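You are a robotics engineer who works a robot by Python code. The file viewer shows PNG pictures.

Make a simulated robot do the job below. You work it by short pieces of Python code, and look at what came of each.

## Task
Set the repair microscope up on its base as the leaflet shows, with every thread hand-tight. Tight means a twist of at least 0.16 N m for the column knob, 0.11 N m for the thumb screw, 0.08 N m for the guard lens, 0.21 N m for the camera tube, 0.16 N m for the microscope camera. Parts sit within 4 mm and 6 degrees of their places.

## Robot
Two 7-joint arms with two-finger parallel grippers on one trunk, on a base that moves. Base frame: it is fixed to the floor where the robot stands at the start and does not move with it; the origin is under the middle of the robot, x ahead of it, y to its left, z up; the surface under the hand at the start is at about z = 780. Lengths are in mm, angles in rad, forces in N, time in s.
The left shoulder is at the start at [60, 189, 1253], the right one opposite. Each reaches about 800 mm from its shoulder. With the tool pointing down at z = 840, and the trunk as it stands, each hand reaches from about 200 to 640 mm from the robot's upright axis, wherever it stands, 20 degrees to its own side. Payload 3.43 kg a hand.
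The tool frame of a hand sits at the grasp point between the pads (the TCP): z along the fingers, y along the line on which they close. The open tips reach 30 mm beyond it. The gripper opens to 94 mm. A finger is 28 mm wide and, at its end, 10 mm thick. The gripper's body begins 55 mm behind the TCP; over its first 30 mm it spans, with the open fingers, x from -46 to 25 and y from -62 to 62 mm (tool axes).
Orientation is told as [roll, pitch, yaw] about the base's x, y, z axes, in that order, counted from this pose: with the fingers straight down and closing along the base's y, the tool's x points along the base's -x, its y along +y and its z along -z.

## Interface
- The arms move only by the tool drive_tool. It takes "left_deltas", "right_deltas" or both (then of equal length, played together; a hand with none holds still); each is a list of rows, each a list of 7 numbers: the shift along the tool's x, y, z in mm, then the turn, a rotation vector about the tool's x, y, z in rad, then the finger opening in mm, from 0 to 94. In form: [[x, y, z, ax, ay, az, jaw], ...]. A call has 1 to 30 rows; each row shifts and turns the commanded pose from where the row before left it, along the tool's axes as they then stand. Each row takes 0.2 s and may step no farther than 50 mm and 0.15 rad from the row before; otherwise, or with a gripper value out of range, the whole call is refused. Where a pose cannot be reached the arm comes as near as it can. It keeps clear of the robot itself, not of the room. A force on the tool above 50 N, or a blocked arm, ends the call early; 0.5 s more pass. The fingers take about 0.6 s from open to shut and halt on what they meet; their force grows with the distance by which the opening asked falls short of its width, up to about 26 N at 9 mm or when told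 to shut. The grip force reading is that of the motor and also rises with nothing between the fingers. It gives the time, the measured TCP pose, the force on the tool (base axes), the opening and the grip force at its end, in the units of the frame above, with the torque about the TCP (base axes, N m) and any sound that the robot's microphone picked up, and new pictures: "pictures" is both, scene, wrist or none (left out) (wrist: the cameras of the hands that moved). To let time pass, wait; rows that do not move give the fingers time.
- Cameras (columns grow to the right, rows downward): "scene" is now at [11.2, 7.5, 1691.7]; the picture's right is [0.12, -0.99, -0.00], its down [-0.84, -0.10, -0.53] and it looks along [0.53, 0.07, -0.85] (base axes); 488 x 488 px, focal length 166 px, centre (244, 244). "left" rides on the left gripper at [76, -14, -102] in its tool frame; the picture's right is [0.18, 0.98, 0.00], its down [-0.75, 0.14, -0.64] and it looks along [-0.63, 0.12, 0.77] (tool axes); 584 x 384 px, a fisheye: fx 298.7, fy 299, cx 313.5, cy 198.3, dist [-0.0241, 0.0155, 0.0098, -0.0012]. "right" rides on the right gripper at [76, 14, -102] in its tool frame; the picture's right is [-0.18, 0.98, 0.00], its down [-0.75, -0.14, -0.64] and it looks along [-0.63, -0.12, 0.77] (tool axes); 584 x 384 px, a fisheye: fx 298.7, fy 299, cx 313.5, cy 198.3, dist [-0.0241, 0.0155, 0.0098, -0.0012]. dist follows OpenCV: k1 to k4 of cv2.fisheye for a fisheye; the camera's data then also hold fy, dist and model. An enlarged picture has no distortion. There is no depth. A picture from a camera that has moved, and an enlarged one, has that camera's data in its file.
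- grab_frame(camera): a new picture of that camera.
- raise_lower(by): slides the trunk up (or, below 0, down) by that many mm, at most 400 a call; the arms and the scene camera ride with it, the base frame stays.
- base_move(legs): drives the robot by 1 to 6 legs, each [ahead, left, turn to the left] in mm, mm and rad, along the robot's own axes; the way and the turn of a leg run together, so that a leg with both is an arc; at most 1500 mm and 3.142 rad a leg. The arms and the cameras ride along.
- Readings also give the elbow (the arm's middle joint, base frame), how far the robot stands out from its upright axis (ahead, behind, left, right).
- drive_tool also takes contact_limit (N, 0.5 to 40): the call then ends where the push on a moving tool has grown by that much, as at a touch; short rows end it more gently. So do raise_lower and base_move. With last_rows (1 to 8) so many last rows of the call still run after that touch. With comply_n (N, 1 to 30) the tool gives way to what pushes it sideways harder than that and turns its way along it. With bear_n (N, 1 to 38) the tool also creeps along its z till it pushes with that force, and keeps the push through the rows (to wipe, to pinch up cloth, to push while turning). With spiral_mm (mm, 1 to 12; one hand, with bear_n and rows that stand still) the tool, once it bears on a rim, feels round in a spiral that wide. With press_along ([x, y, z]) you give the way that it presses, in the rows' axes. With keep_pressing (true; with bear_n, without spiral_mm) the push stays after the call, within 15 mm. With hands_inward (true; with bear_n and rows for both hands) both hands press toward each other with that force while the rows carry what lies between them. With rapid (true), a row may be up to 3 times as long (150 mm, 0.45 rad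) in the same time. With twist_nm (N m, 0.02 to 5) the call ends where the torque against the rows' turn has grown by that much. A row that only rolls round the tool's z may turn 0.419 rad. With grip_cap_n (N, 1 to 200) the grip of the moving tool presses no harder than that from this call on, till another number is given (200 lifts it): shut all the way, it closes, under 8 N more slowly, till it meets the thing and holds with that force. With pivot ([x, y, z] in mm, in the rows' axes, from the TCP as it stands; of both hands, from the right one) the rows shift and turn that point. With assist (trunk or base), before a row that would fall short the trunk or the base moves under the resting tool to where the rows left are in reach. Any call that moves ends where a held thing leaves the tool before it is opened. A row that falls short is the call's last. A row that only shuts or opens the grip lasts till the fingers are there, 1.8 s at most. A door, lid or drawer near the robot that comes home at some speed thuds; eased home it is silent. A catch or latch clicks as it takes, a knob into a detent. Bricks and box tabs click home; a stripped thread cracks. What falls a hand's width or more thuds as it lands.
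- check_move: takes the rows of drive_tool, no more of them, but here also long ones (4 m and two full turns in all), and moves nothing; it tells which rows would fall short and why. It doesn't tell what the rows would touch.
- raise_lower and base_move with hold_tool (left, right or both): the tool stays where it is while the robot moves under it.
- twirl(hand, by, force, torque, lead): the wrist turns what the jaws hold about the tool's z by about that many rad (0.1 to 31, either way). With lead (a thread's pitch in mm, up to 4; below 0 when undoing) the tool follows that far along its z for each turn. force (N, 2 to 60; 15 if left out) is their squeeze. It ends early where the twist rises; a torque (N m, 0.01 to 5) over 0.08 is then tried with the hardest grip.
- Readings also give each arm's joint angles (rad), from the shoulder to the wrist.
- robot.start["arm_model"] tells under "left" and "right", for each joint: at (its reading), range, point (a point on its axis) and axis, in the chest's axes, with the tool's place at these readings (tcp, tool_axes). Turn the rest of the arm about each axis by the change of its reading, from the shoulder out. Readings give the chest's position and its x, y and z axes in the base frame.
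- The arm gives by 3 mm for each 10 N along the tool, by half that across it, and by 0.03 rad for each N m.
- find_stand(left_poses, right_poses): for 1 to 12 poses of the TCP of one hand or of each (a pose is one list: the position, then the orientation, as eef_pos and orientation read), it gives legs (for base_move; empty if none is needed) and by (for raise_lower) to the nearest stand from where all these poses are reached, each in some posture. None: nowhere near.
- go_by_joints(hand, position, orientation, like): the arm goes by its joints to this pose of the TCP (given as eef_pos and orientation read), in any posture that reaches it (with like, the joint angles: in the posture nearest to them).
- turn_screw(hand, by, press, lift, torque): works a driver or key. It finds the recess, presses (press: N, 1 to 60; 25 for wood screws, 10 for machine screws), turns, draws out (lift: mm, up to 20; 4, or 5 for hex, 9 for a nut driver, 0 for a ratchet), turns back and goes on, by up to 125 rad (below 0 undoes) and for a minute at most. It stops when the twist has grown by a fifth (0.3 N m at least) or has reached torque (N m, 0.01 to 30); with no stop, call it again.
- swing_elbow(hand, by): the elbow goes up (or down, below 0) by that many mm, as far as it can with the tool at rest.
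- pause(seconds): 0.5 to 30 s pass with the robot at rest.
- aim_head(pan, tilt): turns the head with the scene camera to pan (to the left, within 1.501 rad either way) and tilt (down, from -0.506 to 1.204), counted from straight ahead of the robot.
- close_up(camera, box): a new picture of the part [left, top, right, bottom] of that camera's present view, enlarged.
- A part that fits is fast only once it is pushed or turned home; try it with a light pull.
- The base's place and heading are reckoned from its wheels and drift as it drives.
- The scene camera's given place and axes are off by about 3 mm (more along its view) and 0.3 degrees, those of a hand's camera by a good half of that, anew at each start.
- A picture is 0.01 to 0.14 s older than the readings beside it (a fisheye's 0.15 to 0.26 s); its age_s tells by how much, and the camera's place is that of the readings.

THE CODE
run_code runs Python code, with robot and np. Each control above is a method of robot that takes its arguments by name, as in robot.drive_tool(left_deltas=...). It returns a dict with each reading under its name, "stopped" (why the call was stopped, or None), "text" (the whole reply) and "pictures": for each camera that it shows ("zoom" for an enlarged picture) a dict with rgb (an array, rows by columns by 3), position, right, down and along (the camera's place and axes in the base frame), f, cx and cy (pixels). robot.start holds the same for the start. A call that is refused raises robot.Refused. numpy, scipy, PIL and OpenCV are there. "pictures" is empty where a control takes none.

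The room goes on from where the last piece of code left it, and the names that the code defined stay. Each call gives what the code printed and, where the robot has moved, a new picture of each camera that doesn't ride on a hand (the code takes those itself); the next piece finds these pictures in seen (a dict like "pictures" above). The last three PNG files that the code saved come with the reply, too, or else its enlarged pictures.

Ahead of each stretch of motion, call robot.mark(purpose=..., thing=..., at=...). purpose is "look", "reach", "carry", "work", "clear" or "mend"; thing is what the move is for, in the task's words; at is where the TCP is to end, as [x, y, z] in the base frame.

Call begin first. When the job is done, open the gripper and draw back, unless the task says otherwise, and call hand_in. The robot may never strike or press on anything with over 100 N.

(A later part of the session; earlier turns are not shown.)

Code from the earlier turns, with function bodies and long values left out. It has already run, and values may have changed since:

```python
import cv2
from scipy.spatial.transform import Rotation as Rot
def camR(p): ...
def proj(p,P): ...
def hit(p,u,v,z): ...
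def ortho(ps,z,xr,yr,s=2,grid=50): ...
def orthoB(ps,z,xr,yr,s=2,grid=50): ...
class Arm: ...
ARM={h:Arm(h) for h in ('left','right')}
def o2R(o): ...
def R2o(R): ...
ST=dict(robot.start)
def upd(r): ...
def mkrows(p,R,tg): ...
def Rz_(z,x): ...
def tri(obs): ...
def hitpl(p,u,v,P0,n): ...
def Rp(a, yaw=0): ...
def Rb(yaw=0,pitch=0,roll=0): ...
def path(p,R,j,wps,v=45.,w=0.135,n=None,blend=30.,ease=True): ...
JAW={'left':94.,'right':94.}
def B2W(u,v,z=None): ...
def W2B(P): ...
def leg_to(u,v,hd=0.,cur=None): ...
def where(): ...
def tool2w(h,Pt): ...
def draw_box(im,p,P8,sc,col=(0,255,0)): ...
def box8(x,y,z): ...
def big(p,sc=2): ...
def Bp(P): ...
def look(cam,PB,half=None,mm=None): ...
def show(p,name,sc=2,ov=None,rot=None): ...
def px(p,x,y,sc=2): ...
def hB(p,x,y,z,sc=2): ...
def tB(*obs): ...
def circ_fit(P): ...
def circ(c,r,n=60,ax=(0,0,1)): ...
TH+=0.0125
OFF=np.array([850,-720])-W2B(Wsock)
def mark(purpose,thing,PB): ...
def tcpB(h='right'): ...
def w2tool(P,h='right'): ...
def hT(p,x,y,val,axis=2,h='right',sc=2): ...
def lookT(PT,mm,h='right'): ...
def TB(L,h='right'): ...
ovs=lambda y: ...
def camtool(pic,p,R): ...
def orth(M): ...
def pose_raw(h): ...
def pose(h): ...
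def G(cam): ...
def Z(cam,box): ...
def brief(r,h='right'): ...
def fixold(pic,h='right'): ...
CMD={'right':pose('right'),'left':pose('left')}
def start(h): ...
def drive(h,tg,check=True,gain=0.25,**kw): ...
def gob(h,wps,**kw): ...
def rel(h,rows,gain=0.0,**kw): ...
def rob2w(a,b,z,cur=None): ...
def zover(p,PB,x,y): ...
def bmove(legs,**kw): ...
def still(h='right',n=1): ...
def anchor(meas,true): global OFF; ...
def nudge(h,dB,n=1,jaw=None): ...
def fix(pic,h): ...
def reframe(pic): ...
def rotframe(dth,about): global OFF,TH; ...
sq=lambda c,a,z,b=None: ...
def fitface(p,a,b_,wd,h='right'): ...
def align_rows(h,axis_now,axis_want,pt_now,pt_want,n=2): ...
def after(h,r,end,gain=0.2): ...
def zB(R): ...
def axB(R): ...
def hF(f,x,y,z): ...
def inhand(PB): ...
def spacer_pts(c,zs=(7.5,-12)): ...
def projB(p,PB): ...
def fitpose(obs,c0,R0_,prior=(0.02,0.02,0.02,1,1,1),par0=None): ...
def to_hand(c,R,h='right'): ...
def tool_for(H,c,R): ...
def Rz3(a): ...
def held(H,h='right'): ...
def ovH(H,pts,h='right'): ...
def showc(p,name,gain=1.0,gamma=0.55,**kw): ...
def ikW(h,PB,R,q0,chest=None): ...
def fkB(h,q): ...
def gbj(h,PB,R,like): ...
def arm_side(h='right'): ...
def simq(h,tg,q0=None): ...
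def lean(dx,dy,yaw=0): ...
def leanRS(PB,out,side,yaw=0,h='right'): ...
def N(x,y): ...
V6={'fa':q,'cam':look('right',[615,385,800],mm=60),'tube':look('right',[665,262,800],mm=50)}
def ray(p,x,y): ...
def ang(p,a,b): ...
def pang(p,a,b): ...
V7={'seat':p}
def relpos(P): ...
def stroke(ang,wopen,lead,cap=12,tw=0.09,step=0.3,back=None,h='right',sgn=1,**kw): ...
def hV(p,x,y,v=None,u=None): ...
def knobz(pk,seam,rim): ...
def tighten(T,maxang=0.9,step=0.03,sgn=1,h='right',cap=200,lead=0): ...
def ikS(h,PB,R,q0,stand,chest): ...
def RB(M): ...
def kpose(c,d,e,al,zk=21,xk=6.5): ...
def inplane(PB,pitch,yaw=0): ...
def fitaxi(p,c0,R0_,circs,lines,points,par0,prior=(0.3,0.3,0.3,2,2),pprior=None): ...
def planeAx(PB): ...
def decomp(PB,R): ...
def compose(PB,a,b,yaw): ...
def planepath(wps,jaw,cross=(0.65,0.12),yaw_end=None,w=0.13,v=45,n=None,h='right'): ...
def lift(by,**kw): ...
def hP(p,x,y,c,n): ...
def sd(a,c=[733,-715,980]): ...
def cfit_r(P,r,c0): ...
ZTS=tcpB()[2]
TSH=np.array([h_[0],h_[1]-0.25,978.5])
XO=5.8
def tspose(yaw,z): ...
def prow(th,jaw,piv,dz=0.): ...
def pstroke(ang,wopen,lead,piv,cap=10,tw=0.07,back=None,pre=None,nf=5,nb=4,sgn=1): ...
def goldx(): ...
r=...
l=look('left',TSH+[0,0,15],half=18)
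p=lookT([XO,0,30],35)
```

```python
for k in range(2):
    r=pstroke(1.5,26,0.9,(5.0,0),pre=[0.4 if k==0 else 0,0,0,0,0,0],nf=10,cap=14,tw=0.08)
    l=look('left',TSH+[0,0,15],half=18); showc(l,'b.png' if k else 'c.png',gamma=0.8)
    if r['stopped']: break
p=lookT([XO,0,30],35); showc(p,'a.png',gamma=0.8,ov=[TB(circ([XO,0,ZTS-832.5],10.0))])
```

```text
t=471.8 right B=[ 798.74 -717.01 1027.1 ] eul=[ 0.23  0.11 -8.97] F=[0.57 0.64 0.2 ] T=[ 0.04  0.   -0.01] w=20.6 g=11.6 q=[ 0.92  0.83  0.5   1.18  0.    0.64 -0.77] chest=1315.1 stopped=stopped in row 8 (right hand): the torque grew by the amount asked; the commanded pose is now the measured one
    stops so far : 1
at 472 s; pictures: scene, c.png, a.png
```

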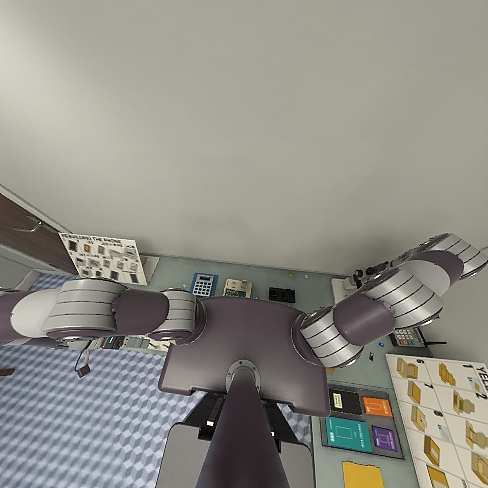

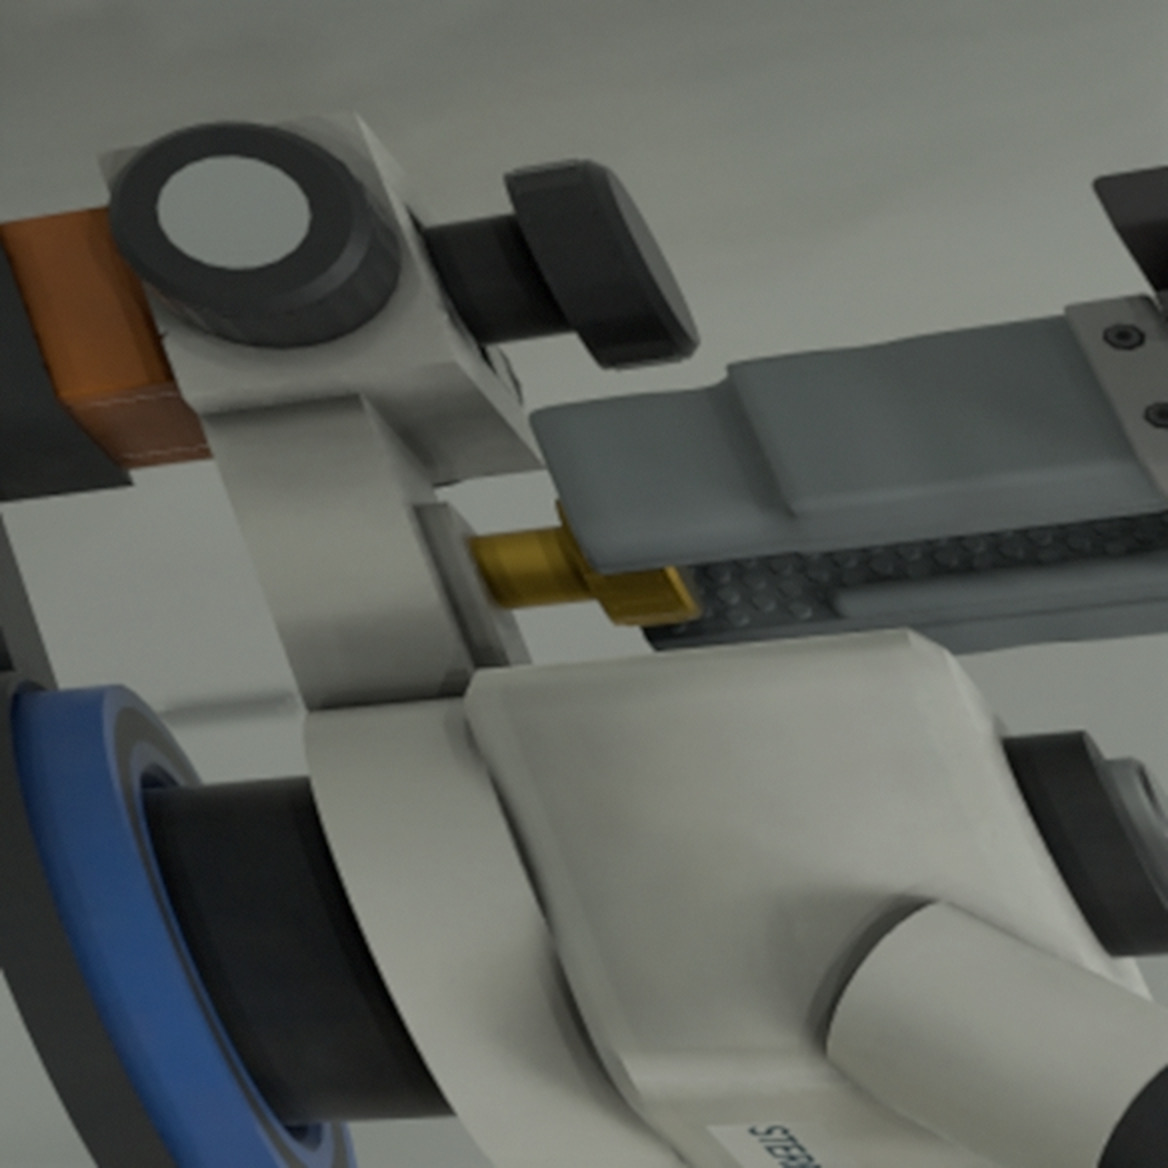

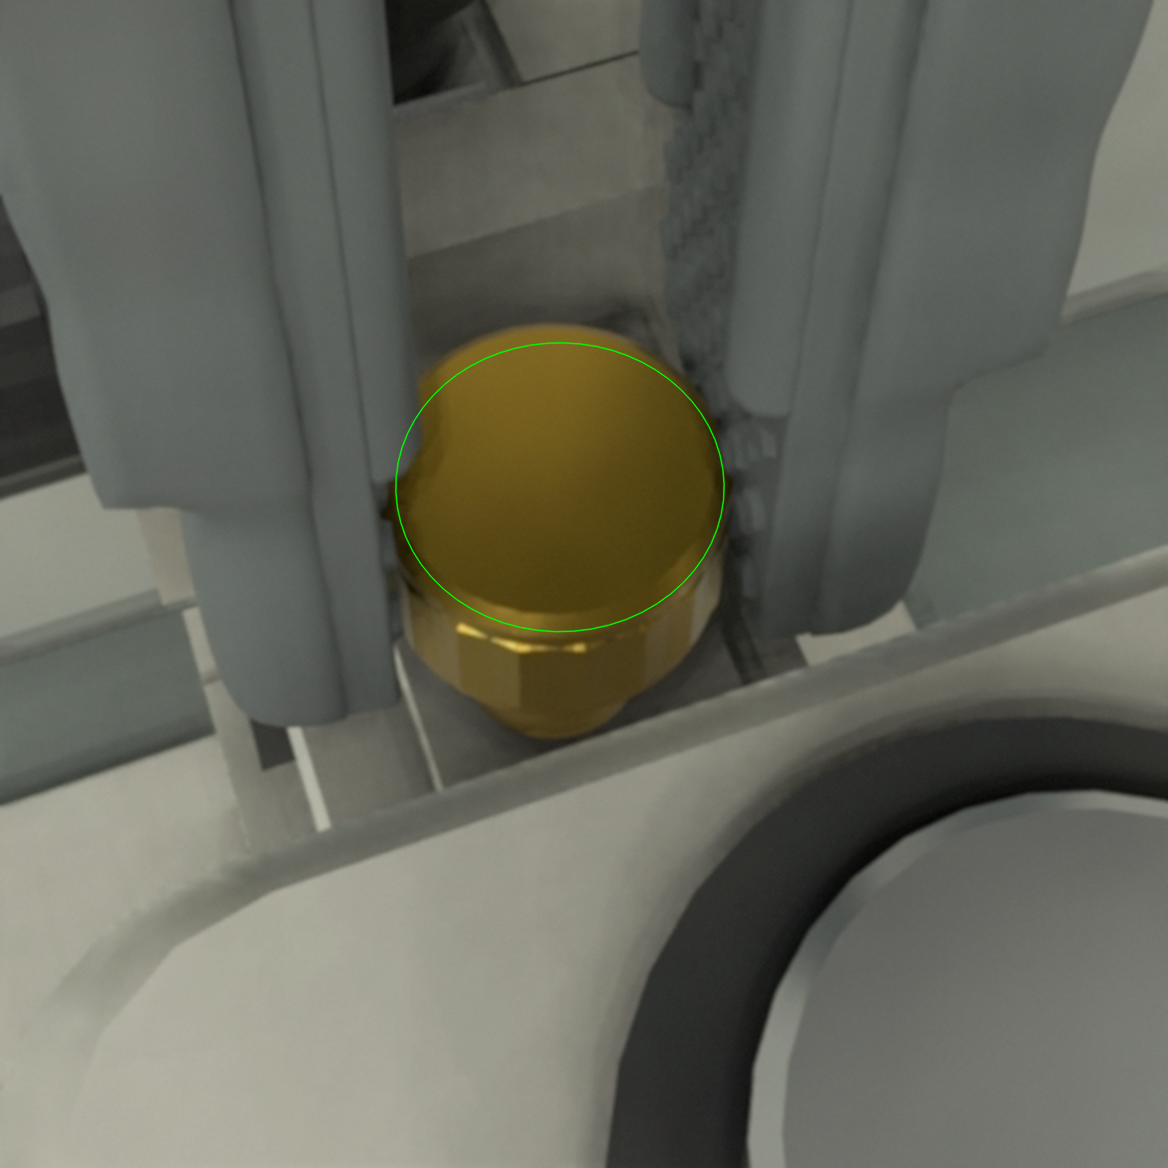

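```python
r=rel('right',[[0,0,0,0,0,0,0]]*2,grip_cap_n=200)
r=rel('right',[prow(0.025,0,(5,0))]*22,twist_nm=0.17)
if r['stopped']: r=rel('right',[prow(0.018,0,(5,0))]*2)
```

```text
t=472.7 right B=[ 798.68 -716.88 1027.1 ] eul=[ 0.23  0.06 -8.97] F=[0.27 0.43 1.6 ] T=[-0.02 -0.02  0.02] w=20.5 g=24.8 q=[ 0.92  0.83  0.5   1.18  0.    0.64 -0.77] chest=1315.1 stopped=None
    left_mean force : [0.05, 0.03, 0.24]
    right_mean force : [-0.34, 0.28, 1.06]
    stops so far : 1
t=473.7 right B=[ 798.65 -716.98 1027.1 ] eul=[  0.17  -0.11 -10.92] F=[ 0.39 -0.37  0.9 ] T=[ 0.    0.01 -0.04] w=20.5 g=24.8 q=[ 0.92  0.83  0.5   1.18  0.    0.64 -0.73] chest=1315.1 stopped=stopped in row 3 (right hand): the torque grew by the amount asked; the commanded pose is now the measured one
    stops so far : 1
t=474.3 right B=[ 798.63 -716.75 1027.1 ] eul=[  0.17   0.   -12.63] F=[0.12 0.6  1.5 ] T=[-0.03 -0.01  0.19] w=20.4 g=24.8 q=[ 0.92  0.83  0.5   1.18  0.    0.64 -0.71] chest=1315.1 stopped=None
    stops so far : 1
at 474 s; pictures: scene
```

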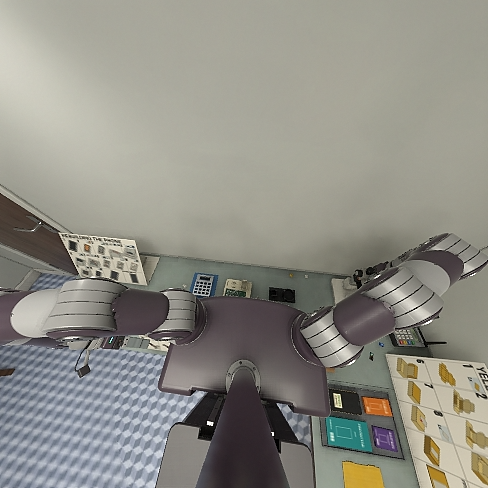

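```python
q=reframe(V6['lens']); q2=reframe(V6['lens2']); q4=reframe(V7['lens4'])
print('bottom',circ_fit([hB(q,*a,780.5) for a in [(275,520),(295,610),(345,685),(430,765),(530,818),(620,833)]]))
for z in (794,797,800,803): print(z,'glass',circ_fit([hB(q,*a,z) for a in [(414,490),(430,432),(500,399),(600,425),(700,505),(762,640),(730,712),(660,731),(560,700),(460,610)]]),
   'spigot',circ_fit([hB(q,*a,z) for a in [(383,490),(405,410),(480,378),(610,410),(720,505),(782,650),(745,735),(660,755),(540,715),(430,610)]]))
for z in (788,790,792,794): print(z,'flange',circ_fit([hB(q,*a,z) for a in [(333,480),(360,390),(450,349),(560,370),(810,690),(770,775),(680,802),(540,765),(400,650)]]),'knurl top',circ_fit([hB(q,*a,z) for a in [(317,500),(335,590),(390,670),(480,750),(580,800),(660,813)]]))
LZ=np.array([828,-942,787.])
for ln in (0,30,45,60,75,88):
    d=np.array([300,-598.]); d/=np.linalg.norm(d); R=lean(*(d*np.radians(ln)),np.arctan2(d[1],d[0])); P_=LZ-axB(R)@[0,0,20]+[0,0,8]
    for hand in ('right','left'):
        try:
            f=robot.find_stand(**{hand+'_poses':[list(map(float,np.r_[Bp(P_),R2o(R)]))]}); print(ln,hand,f['text'][:260].replace('\n',' | '))
        except Exception as e: print(ln,hand,'refused',e)
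show(G('left'),'a.png')
```

```text
bottom (array([ 823.64, -940.92]), np.float64(25.987392366606578), np.float64(0.35834198948647966))
794 glass (array([ 824.15, -944.  ]), np.float64(18.925796801657384), np.float64(0.18053743168181668)) spigot (array([ 824.36, -943.37]), np.float64(21.740639656728803), np.float64(0.1956048693838568))
797 glass (array([ 823.77, -941.68]), np.float64(18.792145903688095), np.float64(0.17926250570267044)) spigot (array([ 823.97, -941.06]), np.float64(21.58711079645829), np.float64(0.19422353960922223))
800 glass (array([ 823.38, -939.36]), np.float64(18.658495005717175), np.float64(0.17798757974044932)) spigot (array([ 823.58, -938.74]), np.float64(21.433581936208416), np.float64(0.1928422098654572))
803 glass (array([ 823.  , -937.05]), np.float64(18.524844107684892), np.float64(0.17671265381705936)) spigot (array([ 823.2 , -936.43]), np.float64(21.280053075911237), np.float64(0.19146088005880912))
788 flange (array([ 824.62, -945.77]), np.float64(26.331912316618446), np.float64(0.3876921321810052)) knurl top (array([ 823.7 , -941.55]), np.float64(25.369383260051997), np.float64(0.469984199336821))
790 flange (array([ 824.36, -944.23]), np.float64(26.20967102558467), np.float64(0.38589233940122725)) knurl top (array([ 823.45, -940.04]), np.float64(25.251610341559278), np.float64(0.46780238004239294))
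792 flange (array([ 824.11, -942.7 ]), np.float64(26.087429734577267), np.float64(0.38409254658189695)) knurl top (array([ 823.2 , -938.53]), np.float64(25.133837423145312), np.float64(0.4656205606862116))
794 flange (array([ 823.85, -941.17]), np.float64(25.965188443585408), np.float64(0.38229275375768523)) knurl top (array([ 822.95, -937.02]), np.float64(25.016064504687883), np.float64(0.46343874136465146))
0 right legs: None | by: None
0 left legs: None | by: None
30 right legs: [] | by: -300.0
30 left legs: None | by: None
45 right legs: [] | by: -300.0
45 left legs: None | by: None
60 right legs: [] | by: -400.0
60 left legs: None | by: None
75 right legs: [] | by: -400.0
75 left legs: None | by: None
88 right legs: [] | by: -400.0
88 left legs: None | by: None
at 474 s; pictures: scene, a.png
```

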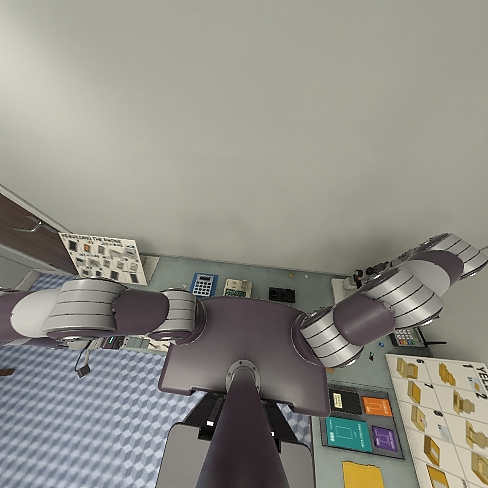

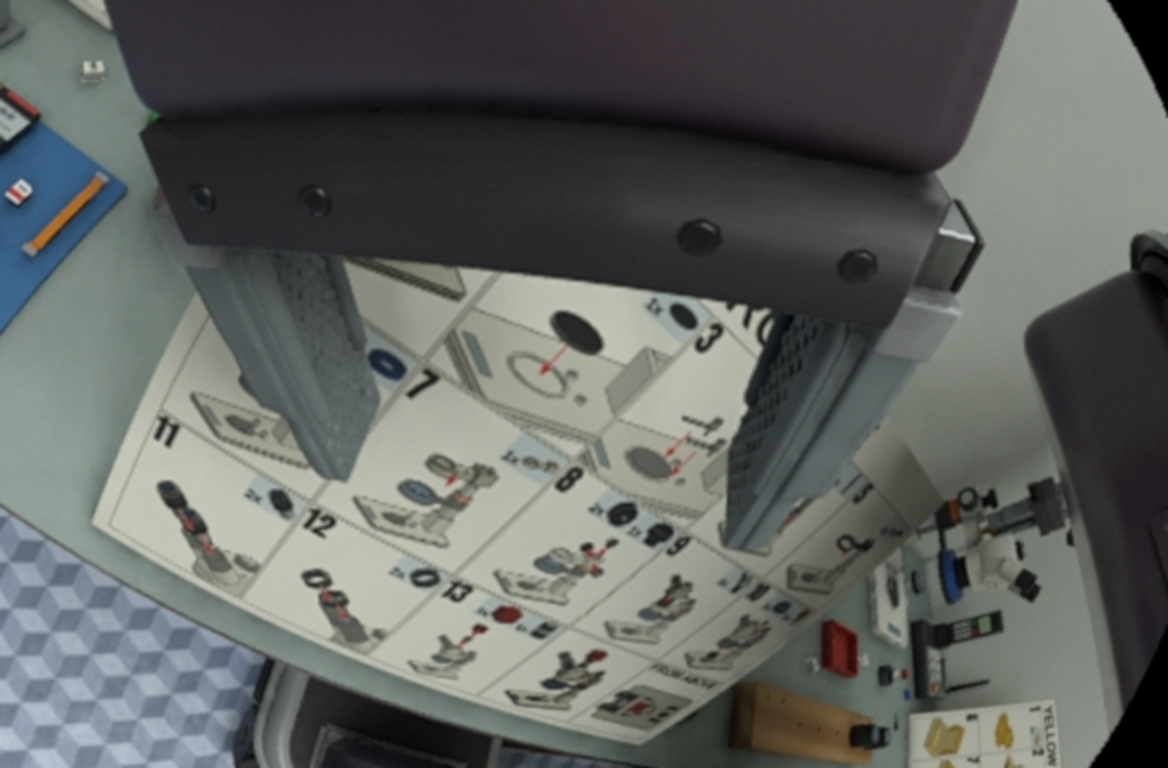

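```python
mark('clear','thumb screw',[775,-690,1125])
r=rel('right',[[0,0,0,0,0,0,27]]); CMD['right']=pose('right')
t0=tcpB(); R_=CMD['right'][1]
r=gob('right',[(t0+[2,0,55],R_,27),([790,-700,1130],Rb(-0.5),50)],blend=20)
pa=G('right'); V8={'cor':pa}; show(pa,'a.png')
l=look('left',[720,-960,900],half=45); V8['corl']=l; showc(l,'b.png',gamma=0.7)
LZ=np.array([824,-941,787.])
for ln in (0,15,25,35):
    d=np.array([441,-350.]); d/=np.linalg.norm(d); R=lean(*(d*np.radians(ln)),np.arctan2(d[1],d[0])); P_=LZ-axB(R)@[0,0,20]+[0,0,3]
    for hand in ('left','right'):
        f=robot.find_stand(**{hand+'_poses':[list(map(float,np.r_[Bp(P_),R2o(R)]))]}); print(ln,hand,f['text'][:260].replace('\n',' | '))
```

```text
t=475.3 right B=[ 798.85 -716.73 1027.1 ] eul=[  0.23   0.11 -13.21] F=[-0.52  0.31  0.  ] T=[0.01 0.01 0.01] w=27.0 g=0.0 q=[ 0.92  0.83  0.5   1.18  0.    0.64 -0.69] chest=1315.1 stopped=None
    left_mean force : [0.18, 0.07, 0.17]
    right_mean force : [-0.08, -0.18, 0.31]
    stops so far : 1
t=476.7 right B=[ 790.69 -699.23 1130.4 ] eul=[  0.11  -0.17 -28.45] F=[0.09 0.5  0.8 ] T=[-0.02  0.03 -0.01] w=50.3 g=0.0 q=[ 0.92  0.55  0.47  1.35  0.    0.77 -0.42] chest=1315.1 stopped=None
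    stops so far : 1
0 left legs: None | by: None
0 right legs: None | by: None
15 left legs: None | by: None
15 right legs: None | by: None
25 left legs: None | by: None
25 right legs: None | by: None
35 left legs: None | by: None
35 right legs: [] | by: -300.0
at 477 s; pictures: scene, a.png, b.png
```

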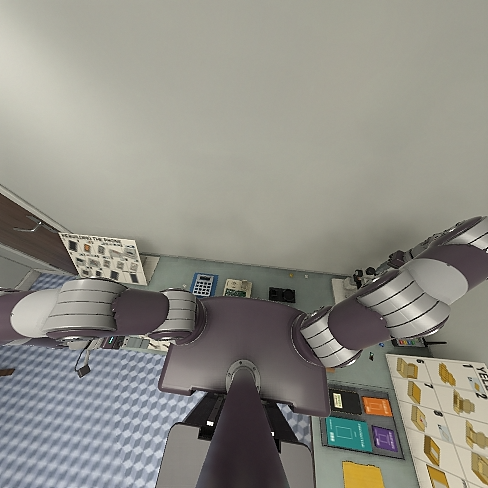

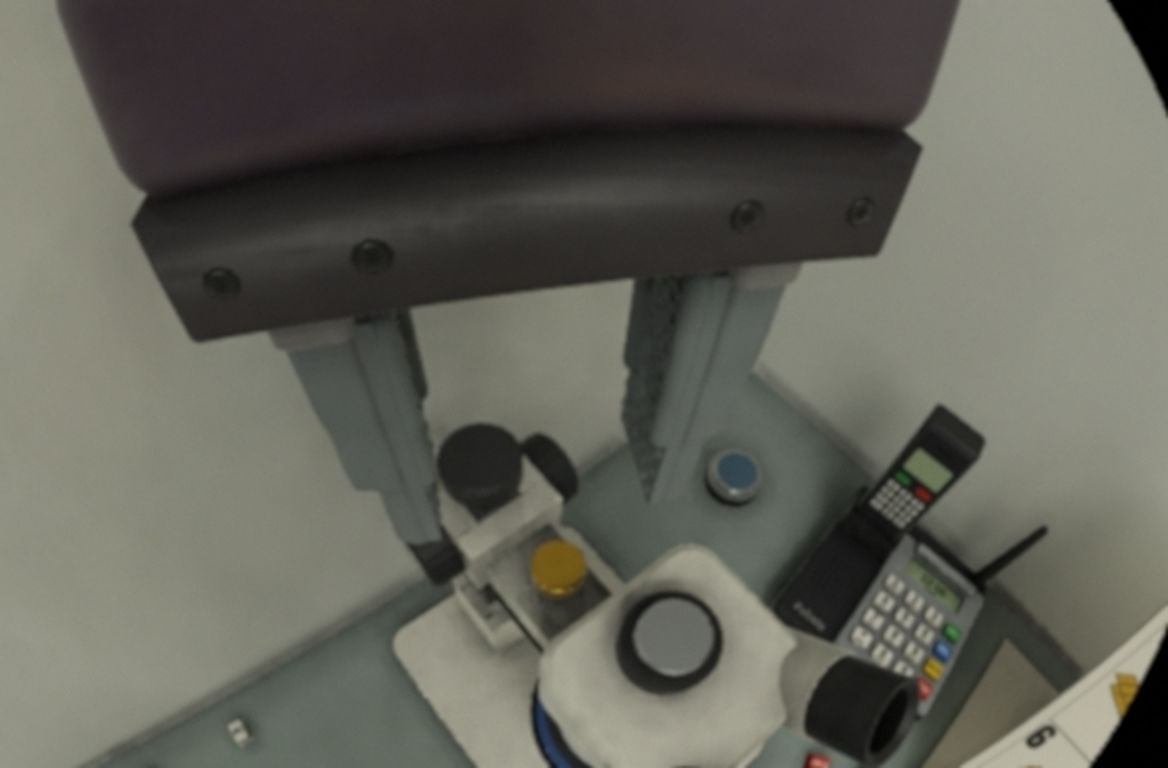

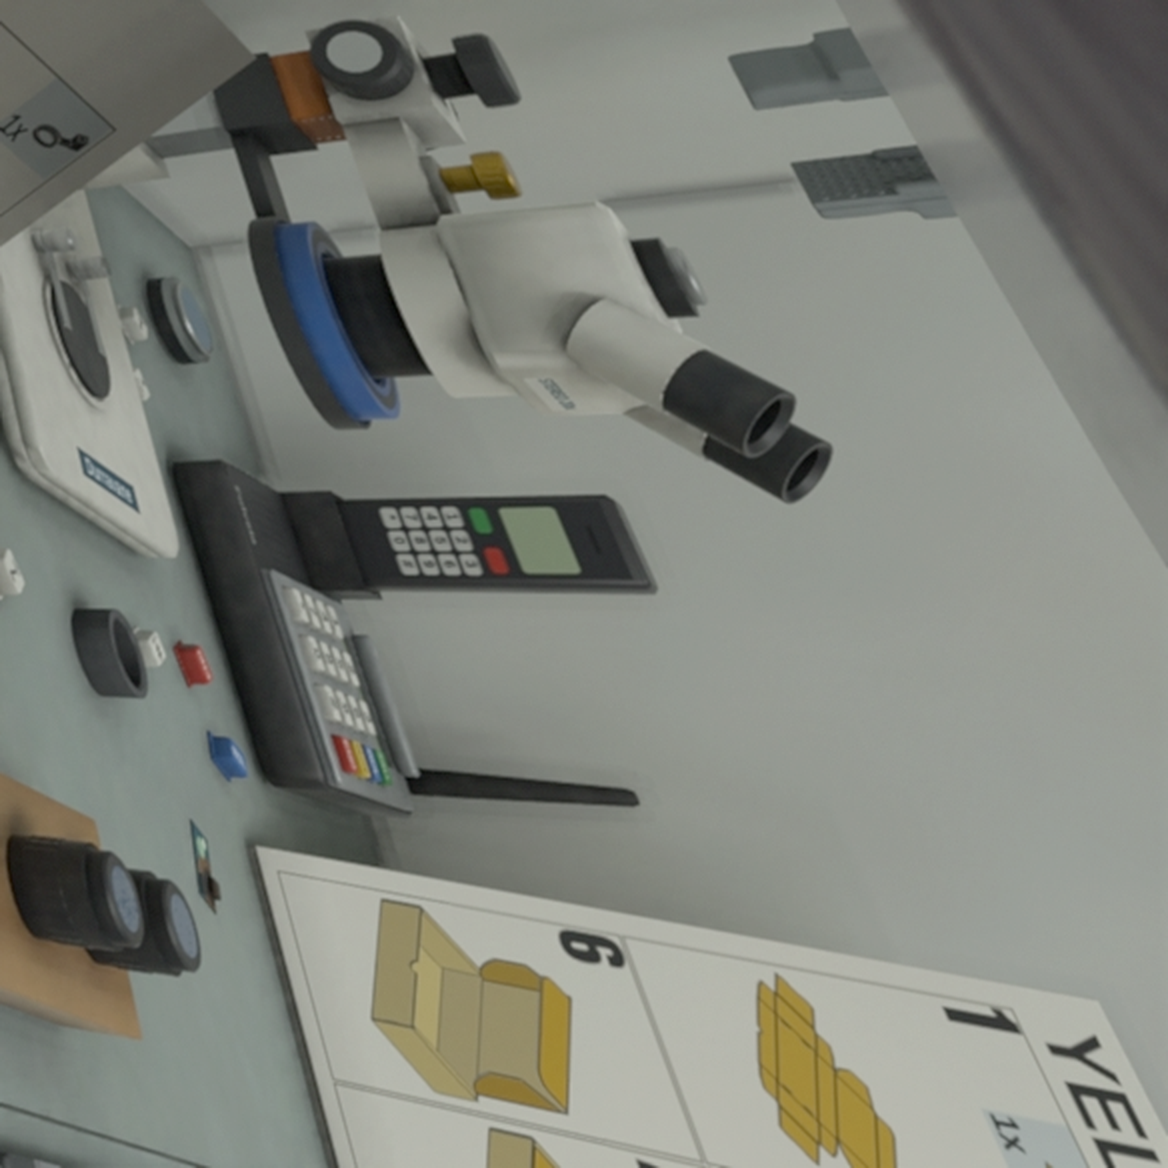

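```python
import inspect
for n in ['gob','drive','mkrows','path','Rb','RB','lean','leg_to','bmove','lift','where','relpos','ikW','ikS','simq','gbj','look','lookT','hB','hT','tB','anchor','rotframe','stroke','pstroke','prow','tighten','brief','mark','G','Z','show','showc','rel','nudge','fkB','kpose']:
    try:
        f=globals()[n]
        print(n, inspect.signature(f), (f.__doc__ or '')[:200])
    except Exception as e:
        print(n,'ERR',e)
print(TH,OFF)
print(where())
print(ST.keys())
```

```text
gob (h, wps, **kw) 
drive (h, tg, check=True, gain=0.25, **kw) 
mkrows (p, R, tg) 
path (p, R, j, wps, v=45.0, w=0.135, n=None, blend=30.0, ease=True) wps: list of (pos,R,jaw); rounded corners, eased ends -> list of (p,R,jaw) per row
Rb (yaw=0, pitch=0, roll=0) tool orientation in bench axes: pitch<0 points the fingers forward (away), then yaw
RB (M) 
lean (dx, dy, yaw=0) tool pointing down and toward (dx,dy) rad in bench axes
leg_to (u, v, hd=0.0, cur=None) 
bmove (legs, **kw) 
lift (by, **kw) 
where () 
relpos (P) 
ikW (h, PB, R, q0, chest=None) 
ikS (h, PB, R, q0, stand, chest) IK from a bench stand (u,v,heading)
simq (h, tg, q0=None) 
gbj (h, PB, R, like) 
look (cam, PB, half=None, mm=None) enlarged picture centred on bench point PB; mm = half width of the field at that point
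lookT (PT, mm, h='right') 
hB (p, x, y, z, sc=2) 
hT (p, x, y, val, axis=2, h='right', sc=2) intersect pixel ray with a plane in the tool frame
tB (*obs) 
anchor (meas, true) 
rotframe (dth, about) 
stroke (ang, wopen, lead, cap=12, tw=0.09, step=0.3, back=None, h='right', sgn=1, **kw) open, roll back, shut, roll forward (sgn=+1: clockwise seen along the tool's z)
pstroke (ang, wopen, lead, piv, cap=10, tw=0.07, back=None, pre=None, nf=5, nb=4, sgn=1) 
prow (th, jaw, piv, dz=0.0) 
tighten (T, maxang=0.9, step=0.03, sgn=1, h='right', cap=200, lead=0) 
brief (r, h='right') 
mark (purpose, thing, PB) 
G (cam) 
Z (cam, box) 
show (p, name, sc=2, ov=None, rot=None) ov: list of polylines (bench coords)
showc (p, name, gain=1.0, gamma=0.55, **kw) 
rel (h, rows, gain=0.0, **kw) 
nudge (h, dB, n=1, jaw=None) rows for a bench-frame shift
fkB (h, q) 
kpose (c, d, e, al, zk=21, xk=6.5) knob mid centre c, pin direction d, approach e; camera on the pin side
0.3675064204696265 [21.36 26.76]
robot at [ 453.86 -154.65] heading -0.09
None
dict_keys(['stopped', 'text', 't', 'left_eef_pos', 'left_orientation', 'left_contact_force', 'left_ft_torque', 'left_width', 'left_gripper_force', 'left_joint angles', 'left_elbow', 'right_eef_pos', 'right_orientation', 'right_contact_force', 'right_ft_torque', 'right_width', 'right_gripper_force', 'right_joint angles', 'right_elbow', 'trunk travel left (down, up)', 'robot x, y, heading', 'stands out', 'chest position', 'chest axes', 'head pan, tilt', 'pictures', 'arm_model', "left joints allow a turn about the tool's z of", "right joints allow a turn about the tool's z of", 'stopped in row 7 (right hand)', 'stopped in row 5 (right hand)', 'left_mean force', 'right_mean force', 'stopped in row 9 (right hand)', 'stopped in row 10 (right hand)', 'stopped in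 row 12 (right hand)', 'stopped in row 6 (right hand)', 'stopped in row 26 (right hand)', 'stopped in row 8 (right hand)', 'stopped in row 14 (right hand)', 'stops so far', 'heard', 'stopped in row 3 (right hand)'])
at 477 s; pictures: none, as the robot has not moved
```

```python
s=G('scene'); l=G('left'); r_=G('right')
show(s,'a.png',sc=2); show(l,'b.png',sc=2); show(r_,'c.png',sc=2)
print(ST['text'])
```

```text
t: 476.7
left_eef_pos: [305.9, 363.7, 1033.8]
left_orientation: [-0.721, 0.002, 0.369]
left_contact_force: [-0.2, 0.5, 0.0]
left_ft_torque: [-0.01, -0.02, 0.01]
left_width: 94.2
left_gripper_force: 0.0
left_joint angles: [1.789, 0.705, 0.611, 1.578, -0.173, 0.965, -1.634]
left_elbow: [312.0, 406.5, 1441.0]
right_eef_pos: [978.8, -401.1, 1130.4]
right_orientation: [0.002, -0.003, -0.129]
right_contact_force: [-0.1, 0.5, 0.8]
right_ft_torque: [-0.03, 0.02, -0.01]
right_width: 50.3
right_gripper_force: 0.0
right_joint angles: [0.916, 0.545, 0.473, 1.351, 0.003, 0.771, -0.422]
right_elbow: [796.6, -292.0, 1503.8]
right joints allow a turn about the tool's z of: [3.316, -2.443]
trunk travel left (down, up): [-888.0, 102.0]
robot x, y, heading: [468.8, -13.9, 0.366]
stands out: [386.0, 248.0, 598.0, 599.0]
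chest position: [472.3, -12.2, 1315.1]
chest axes: [[0.9335, 0.3585, 0.0], [-0.3585, 0.9335, -0.0003], [-0.0001, 0.0003, 1.0]]
head pan, tilt: [0.122, 1.007]
stops so far: 1
at 477 s; pictures: a.png, b.png, c.png
```

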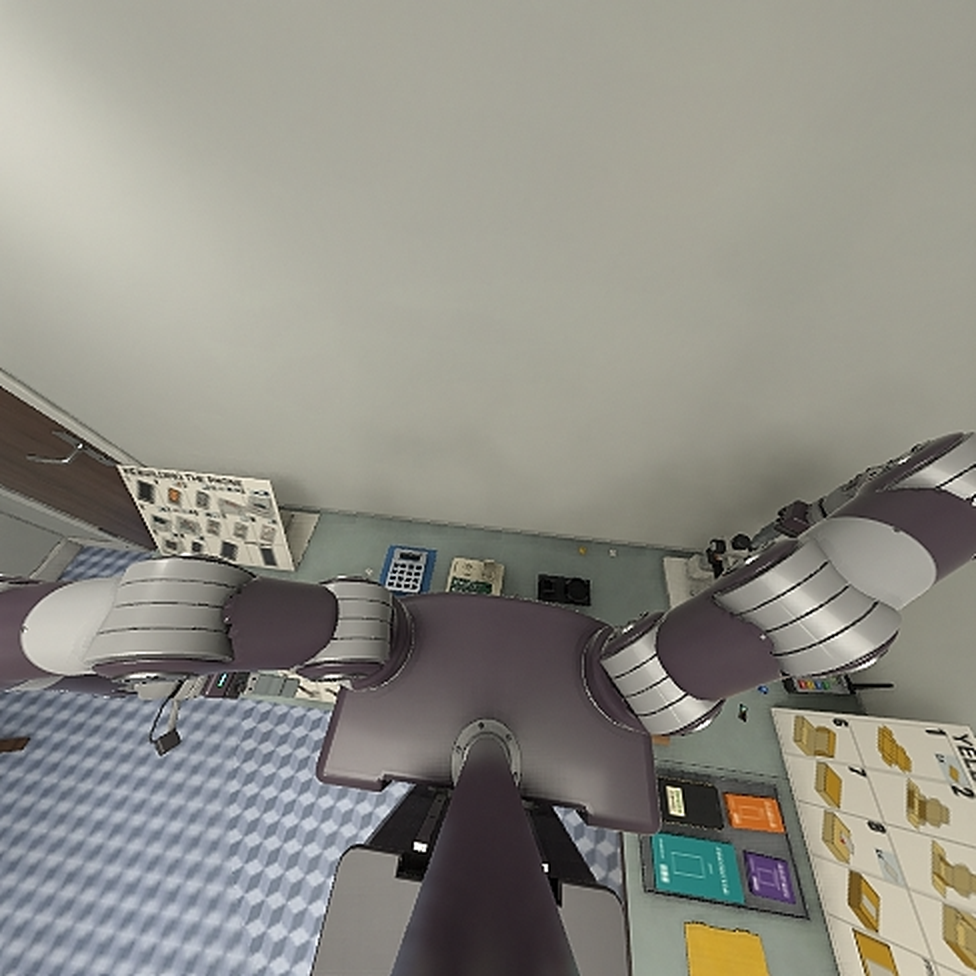

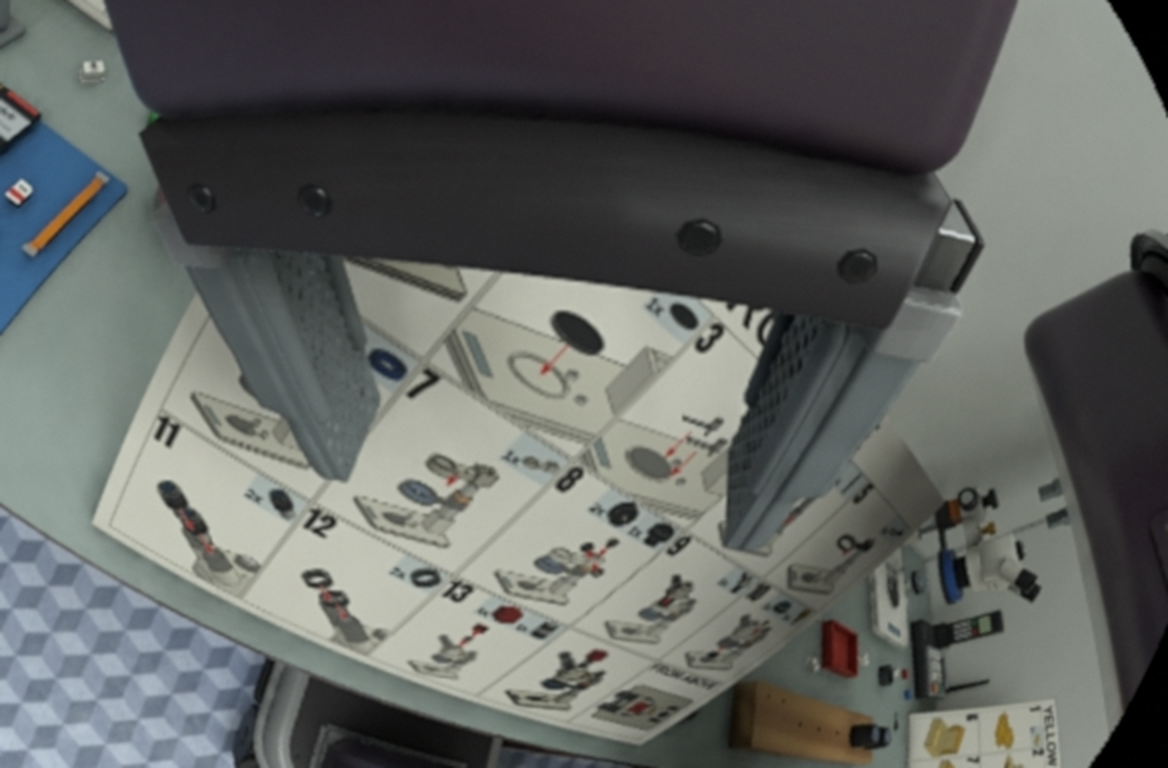

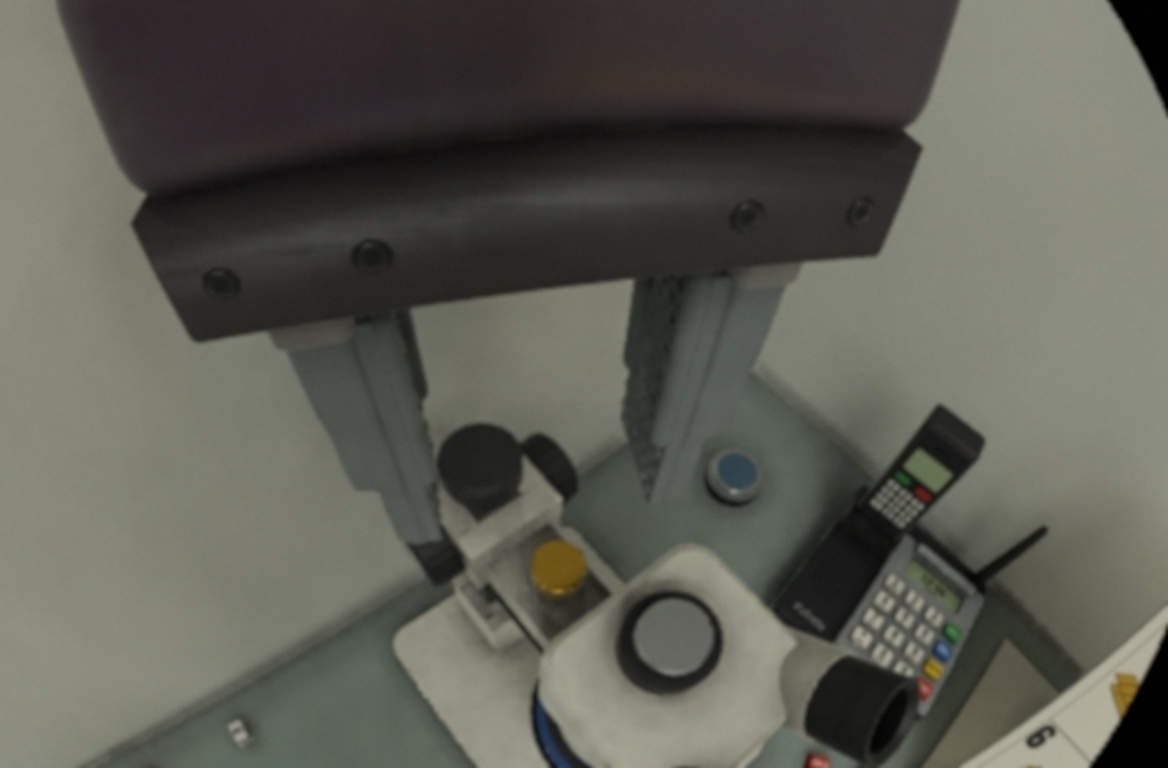

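```python
A=ARM['right']
print([k for k in dir(A) if not k.startswith('__')])
import types
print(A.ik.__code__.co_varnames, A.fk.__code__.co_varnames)
p,R,pts,ax=A.fk(np.array(ST['right_joint angles']),True)
print(p,pts,ax)
print(fkB('right',ST['right_joint angles']))
print(fkB('left',ST['left_joint angles']))
print(robot.start['arm_model']['left'])
print(axB(Rb(0,-np.pi/2)))
```

```text
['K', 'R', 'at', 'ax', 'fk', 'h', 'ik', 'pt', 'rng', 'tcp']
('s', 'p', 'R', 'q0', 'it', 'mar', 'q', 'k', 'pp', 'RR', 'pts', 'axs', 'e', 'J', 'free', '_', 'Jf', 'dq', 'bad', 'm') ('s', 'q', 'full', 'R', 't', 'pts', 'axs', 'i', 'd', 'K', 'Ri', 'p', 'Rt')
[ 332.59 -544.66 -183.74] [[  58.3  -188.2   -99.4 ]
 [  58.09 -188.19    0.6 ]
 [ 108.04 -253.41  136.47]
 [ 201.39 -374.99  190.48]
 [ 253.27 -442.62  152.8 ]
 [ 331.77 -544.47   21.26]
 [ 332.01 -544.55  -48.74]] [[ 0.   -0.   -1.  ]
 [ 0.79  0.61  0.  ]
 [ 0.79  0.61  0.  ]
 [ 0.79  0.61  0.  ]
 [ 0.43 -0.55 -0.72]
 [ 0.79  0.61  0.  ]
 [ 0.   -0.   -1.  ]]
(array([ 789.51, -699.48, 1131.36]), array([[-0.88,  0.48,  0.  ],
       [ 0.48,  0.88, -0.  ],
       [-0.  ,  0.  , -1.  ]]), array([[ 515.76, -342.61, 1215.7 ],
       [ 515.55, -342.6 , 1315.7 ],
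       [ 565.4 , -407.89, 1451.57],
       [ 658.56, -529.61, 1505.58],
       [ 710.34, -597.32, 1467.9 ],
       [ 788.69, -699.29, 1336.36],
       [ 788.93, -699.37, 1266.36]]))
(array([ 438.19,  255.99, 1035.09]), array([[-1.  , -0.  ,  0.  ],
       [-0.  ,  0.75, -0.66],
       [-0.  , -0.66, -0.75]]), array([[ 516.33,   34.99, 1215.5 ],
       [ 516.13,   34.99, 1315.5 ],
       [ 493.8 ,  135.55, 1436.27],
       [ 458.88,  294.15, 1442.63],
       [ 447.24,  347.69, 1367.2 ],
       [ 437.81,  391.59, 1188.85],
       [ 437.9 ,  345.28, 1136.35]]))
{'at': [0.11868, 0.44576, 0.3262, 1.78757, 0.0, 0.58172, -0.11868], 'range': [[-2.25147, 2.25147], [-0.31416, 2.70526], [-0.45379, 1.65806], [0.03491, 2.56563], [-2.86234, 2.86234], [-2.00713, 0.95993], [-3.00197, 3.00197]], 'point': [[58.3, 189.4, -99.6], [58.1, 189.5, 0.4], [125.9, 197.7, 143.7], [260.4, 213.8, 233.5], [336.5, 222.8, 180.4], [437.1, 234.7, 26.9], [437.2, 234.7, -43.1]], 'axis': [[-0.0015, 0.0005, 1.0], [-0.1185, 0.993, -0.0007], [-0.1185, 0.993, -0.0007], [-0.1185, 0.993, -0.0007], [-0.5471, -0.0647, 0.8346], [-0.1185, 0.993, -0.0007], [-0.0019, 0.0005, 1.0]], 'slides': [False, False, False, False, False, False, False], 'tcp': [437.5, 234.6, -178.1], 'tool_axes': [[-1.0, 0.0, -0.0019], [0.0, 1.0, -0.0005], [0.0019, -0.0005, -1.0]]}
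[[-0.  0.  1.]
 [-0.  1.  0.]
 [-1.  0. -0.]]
at 477 s; pictures: none, as the robot has not moved
```

```python
from scipy.optimize import least_squares
def Rlev(az,el=0.):
    "level tool pointing along bench azimuth az, camera up; el>0 points it down"
    z=np.array([np.cos(az)*np.cos(el),np.sin(az)*np.cos(el),-np.sin(el)]); y0=np.array([np.sin(az),-np.cos(az),0]); x=np.cross(y0,z)
    if x[2]<0: y0=-y0; x=-x
    return RB(np.c_[x,y0,z])
print(axB(Rlev(0)), np.linalg.det(Rlev(0)))
def aik(h,PB,R,stand,chest,S):
    "all solutions with forearm angle S=q2+q3+q4"
    A=ARM[h]; Rc=Rot.from_euler('z',TH+stand[2]).as_matrix(); ch=Bp([stand[0],stand[1],chest])+Rc@np.array([4,0,0])
    p=Rc.T@(Bp(PB)-ch); Rt=Rc.T@R
    w=p-Rt[:,2]*205.0
    _,_,P0,A0=A.fk(np.zeros(7),True)
    sh=P0[1]; d=w-sh; az=np.arctan2(d[1],d[0]); q1=az*np.sign(A0[0][2]); r=np.hypot(d[0],d[1])
    def pl(v): return complex(v[2],v[0])   # angle from up toward forward
    l1,l2,l3=pl(P0[2]-P0[1]),pl(P0[3]-P0[2]),pl(P0[5]-P0[3])
    t=complex(d[2],r)-l3*np.exp(1j*S); D=abs(t); a,b=abs(l1),abs(l2)
    c=(D*D-a*a-b*b)/(2*a*b)
    if abs(c)>1: return []
    out=[]
    for sg in (1,-1):
        g=sg*np.arccos(c); a1=np.angle(t)-np.angle(a+b*np.exp(1j*g)); q2=a1-np.angle(l1); q3=a1+g-np.angle(l2)-q2
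        q2=(q2+np.pi)%(2*np.pi)-np.pi; q3=(q3+np.pi)%(2*np.pi)-np.pi; q4=S-q2-q3
        q=np.array([q1,q2,q3,q4,0,0,0]); _,R00,P,Ax=A.fk(q,True)
        # wrist: R = Rot(a5,q5) Rot(a6,q6) Rot(a7,q7) R00, a5 ~ a7
        a5,a6,a7=Ax[4],Ax[5],Ax[6]; s7=np.sign(a5@a7)
        F=np.c_[np.cross(a6,a5),a6,a5]; e=Rot.from_matrix(F.T@(Rt@R00.T)@F).as_euler('ZYZ')
        for e_ in (e,[e[0]+np.pi,-e[1],e[2]+np.pi]):
            qq=q.copy(); qq[4:]=[(e_[0]+np.pi)%(2*np.pi)-np.pi,e_[1],((e_[2]*s7)+np.pi)%(2*np.pi)-np.pi]
            mar=np.minimum(qq-A.rng[:,0],A.rng[:,1]-qq)
            out.append((qq,mar.min(),int(mar.argmin())))
    return out
for h in ('left','right'):
    _,_,P0,A0=ARM[h].fk(np.zeros(7),True); print(P0,A0)
q=np.array(ST['right_joint angles']); print(aik('right',tcpB('right'),pose('right')[1],(453.9,-154.6,0),1315,q[1:4].sum()))
def best(h,PB,R,stand,chest,f=None):
    L=[s for S in np.arange(0.8,4.0,0.03) for s in aik(h,PB,R,stand,chest,S) if f is None or f(s[0])]
    return max(L,key=lambda s:s[1]) if L else None
AX=np.array([734,-715,882.])
for h,stand,chest in [('right',(454,-155,0),1315),('left',(190,-525,-np.pi/2),1200),('left',(190,-525,-np.pi/2),1100)]:
    print(h,stand,chest)
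    for a in range(-105,100,15):
        az=np.radians(a); P=AX-20*np.array([np.cos(az),np.sin(az),0]); b=best(h,P,Rlev(az),stand,chest)
        print(a, None if b is None else (np.round(b[0],2),round(b[1],2),b[2]+1))
```

```text
[[ 0. -0.  1.]
 [ 0. -1.  0.]
 [ 1.  0.  0.]] 0.9999999999999998
[[ 58.3  189.4  -99.6 ]
 [ 58.11 189.51   0.4 ]
 [ 57.93 189.6  159.14]
 [ 92.35 189.67 317.98]
 [ 57.52 189.67 404.46]
 [ 57.27 189.77 588.37]
 [ 57.19 189.84 658.37]] [[-0.  0.  1.]
 [-0.  1. -0.]
 [-0.  1. -0.]
 [-0.  1. -0.]
 [ 0. -0. -1.]
 [-0.  1. -0.]
 [ 0. -0. -1.]]
[[  58.3  -188.2   -99.4 ]
 [  58.14 -188.22    0.6 ]
 [  57.93 -188.12  159.37]
 [  92.41 -187.99  318.19]
 [  57.65 -188.01  404.66]
 [  57.36 -187.78  588.61]
 [  57.24 -187.81  658.61]] [[ 0. -0. -1.]
 [-0.  1. -0.]
 [-0.  1. -0.]
 [-0.  1. -0.]
 [-0.  0.  1.]
 [-0.  1. -0.]
 [-0.  0.  1.]]
[(array([ 0.92,  0.55,  0.48,  1.35, -0.  ,  0.77, -0.42]), np.float64(0.18736622711600348), 5), (array([ 0.92,  0.55,  0.48,  1.35,  3.14, -0.77,  2.72]), np.float64(-0.2792317336009744), 4), (array([ 0.92,  1.25, -0.91,  2.03, -0.  ,  0.77, -0.42]), np.float64(-0.45309863830026453), 2), (array([ 0.92,  1.25, -0.91,  2.03,  3.14, -0.77,  2.72]), np.float64(-0.45309863830026453), 2)]
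right (454, -155, 0) 1315
-105 (array([ 0.51,  1.76,  0.87,  0.2 ,  1.33, -1.5 ,  2.85]), np.float64(0.15), 7)
-90 (array([ 0.59,  1.66,  1.18,  0.09,  0.99, -1.45,  2.96]), np.float64(0.04), 7)
-75 (array([ 0.77,  1.92,  0.19,  1.33,  0.56, -1.82, -2.99]), np.float64(0.02), 7)
-60 (array([ 1.03,  1.95,  0.14,  1.41,  0.01, -1.93, -3.14]), np.float64(-0.14), 7)
-45 (array([ 1.3 ,  2.08, -0.15,  1.54, -0.54, -1.85,  2.97]), np.float64(0.03), 7)
-30 (array([ 1.48,  1.66,  1.2 ,  0.07, -0.97, -1.45, -2.97]), np.float64(0.03), 7)
-15 (array([ 1.57,  1.76,  0.9 ,  0.18, -1.32, -1.49, -2.85]), np.float64(0.15), 4)
0 (array([ 1.59,  1.97,  0.42,  0.33, -1.59, -1.58, -2.72]), np.float64(0.28), 7)
15 None
30 None
45 None
60 None
75 None
90 None
left (190, -525, -1.5707963267948966) 1200
-105 (array([ 1.78,  1.44,  0.64,  0.64, -2.01, -1.76, -2.76]), np.float64(0.24), 7)
-90 (array([ 1.84,  1.2 ,  1.23,  0.28, -1.82, -1.68, -2.73]), np.float64(0.25), 4)
-75 (array([ 1.86,  1.04,  1.52,  0.28, -1.6 , -1.58, -2.84]), np.float64(0.14), 3)
-60 (array([ 1.84,  1.58,  0.09,  1.82, -1.33, -1.66,  2.79]), np.float64(0.21), 7)
-45 (array([ 1.73,  1.27,  0.79,  1.5 , -0.99, -1.81,  2.79]), np.float64(0.2), 6)
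-30 (array([ 1.47,  1.09,  1.19,  1.27, -0.46, -1.95,  2.96]), np.float64(0.04), 7)
-15 (array([ 1.1 ,  1.15,  1.09,  1.37,  0.23, -2.04, -3.04]), np.float64(-0.03), 7)
0 (array([ 0.79,  1.18,  0.98,  1.4 ,  0.82, -1.86, -2.84]), np.float64(0.14), 6)
15 (array([ 0.64,  1.54,  0.2 ,  1.81,  1.23, -1.72, -2.75]), np.float64(0.25), 7)
30 (array([ 0.59,  0.99,  1.58,  0.33,  1.51, -1.56,  2.9 ]), np.float64(0.08), 3)
45 (array([ 0.6 ,  1.14,  1.31,  0.33,  1.75, -1.64,  2.79]), np.float64(0.22), 7)
60 (array([ 0.64,  1.33,  0.94,  0.42,  1.94, -1.74,  2.72]), np.float64(0.26), 6)
75 (array([ 0.71,  1.73,  0.05,  0.91,  2.12, -1.82,  2.76]), np.float64(0.19), 6)
90 (array([ 0.79,  2.04, -0.08,  0.34,  2.16, -2.13,  2.47]), np.float64(-0.12), 6)
left (190, -525, -1.5707963267948966) 1100
-105 (array([ 1.78,  1.  ,  0.81,  0.91, -2.01, -1.76, -2.76]), np.float64(0.24), 7)
-90 (array([ 1.84,  0.7 ,  1.37,  0.64, -1.82, -1.68, -2.73]), np.float64(0.27), 7)
-75 (array([ 1.86,  0.52,  1.54,  0.81, -1.6 , -1.58, -2.87]), np.float64(0.12), 3)
-60 (array([ 1.84,  1.25,  0.13,  2.12, -1.33, -1.66,  2.79]), np.float64(0.21), 7)
-45 (array([ 1.73,  0.89,  0.82,  1.84, -0.99, -1.81,  2.79]), np.float64(0.2), 6)
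-30 (array([ 1.47,  0.67,  1.22,  1.67, -0.46, -1.95,  2.96]), np.float64(0.04), 7)
-15 (array([ 1.1 ,  0.73,  1.14,  1.74,  0.23, -2.04, -3.04]), np.float64(-0.03), 7)
0 (array([ 0.79,  0.79,  1.01,  1.76,  0.82, -1.86, -2.84]), np.float64(0.14), 6)
15 (array([ 0.64,  1.34,  0.  ,  2.25,  1.23, -1.73, -2.72]), np.float64(0.28), 6)
30 (array([ 0.59,  0.47,  1.57,  0.89,  1.51, -1.56,  2.93]), np.float64(0.07), 7)
45 (array([ 0.6 ,  0.64,  1.42,  0.72,  1.75, -1.64,  2.79]), np.float64(0.22), 7)
60 (array([ 0.64,  0.87,  1.1 ,  0.72,  1.94, -1.74,  2.72]), np.float64(0.26), 6)
75 (array([ 0.71,  1.29,  0.25,  1.18,  2.13, -1.81,  2.79]), np.float64(0.2), 6)
90 (array([ 0.79,  1.49,  0.04,  1.01,  2.26, -1.98,  2.69]), np.float64(0.02), 6)
at 477 s; pictures: none, as the robot has not moved
```

```python
pl,Rl=pose('left')
cB=W2B(pl+Rl@np.array([70,-10,-105]))
z1=look('scene',cB,mm=110)
def ovT(h,L):
    p,R=pose(h); return [W2B(p+np.array(l,float)@R.T) for l in L]
rt=np.array([0.18,0.98,0]); dn=np.array([-0.75,0.14,-0.64]); al=np.array([-0.63,0.12,0.77]); c0=np.array([76,-14,-102.])
def boxL(hw,hh,d0,d1):
    f=[c0+a*hw*rt+b*hh*dn-d0*al for a,b in [(-1,-1),(1,-1),(1,1),(-1,1),(-1,-1)]]
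    g=[x-(d1-d0)*al for x in f]
    return [f,g]
show(z1,'a.png',sc=2,ov=ovT('left',boxL(18,18,0,25)+[[c0]]+[[[0,0,0],[0,0,-135]]]))
show(z1,'b.png',sc=2)
z2=look('left',[734,-715,900],mm=170); show(z2,'c.png',sc=2)
print(z1['rgb'].shape,z2['rgb'].shape)
```

```text
(488, 488, 3) (584, 584, 3)
at 477 s; pictures: a.png, b.png, c.png
```

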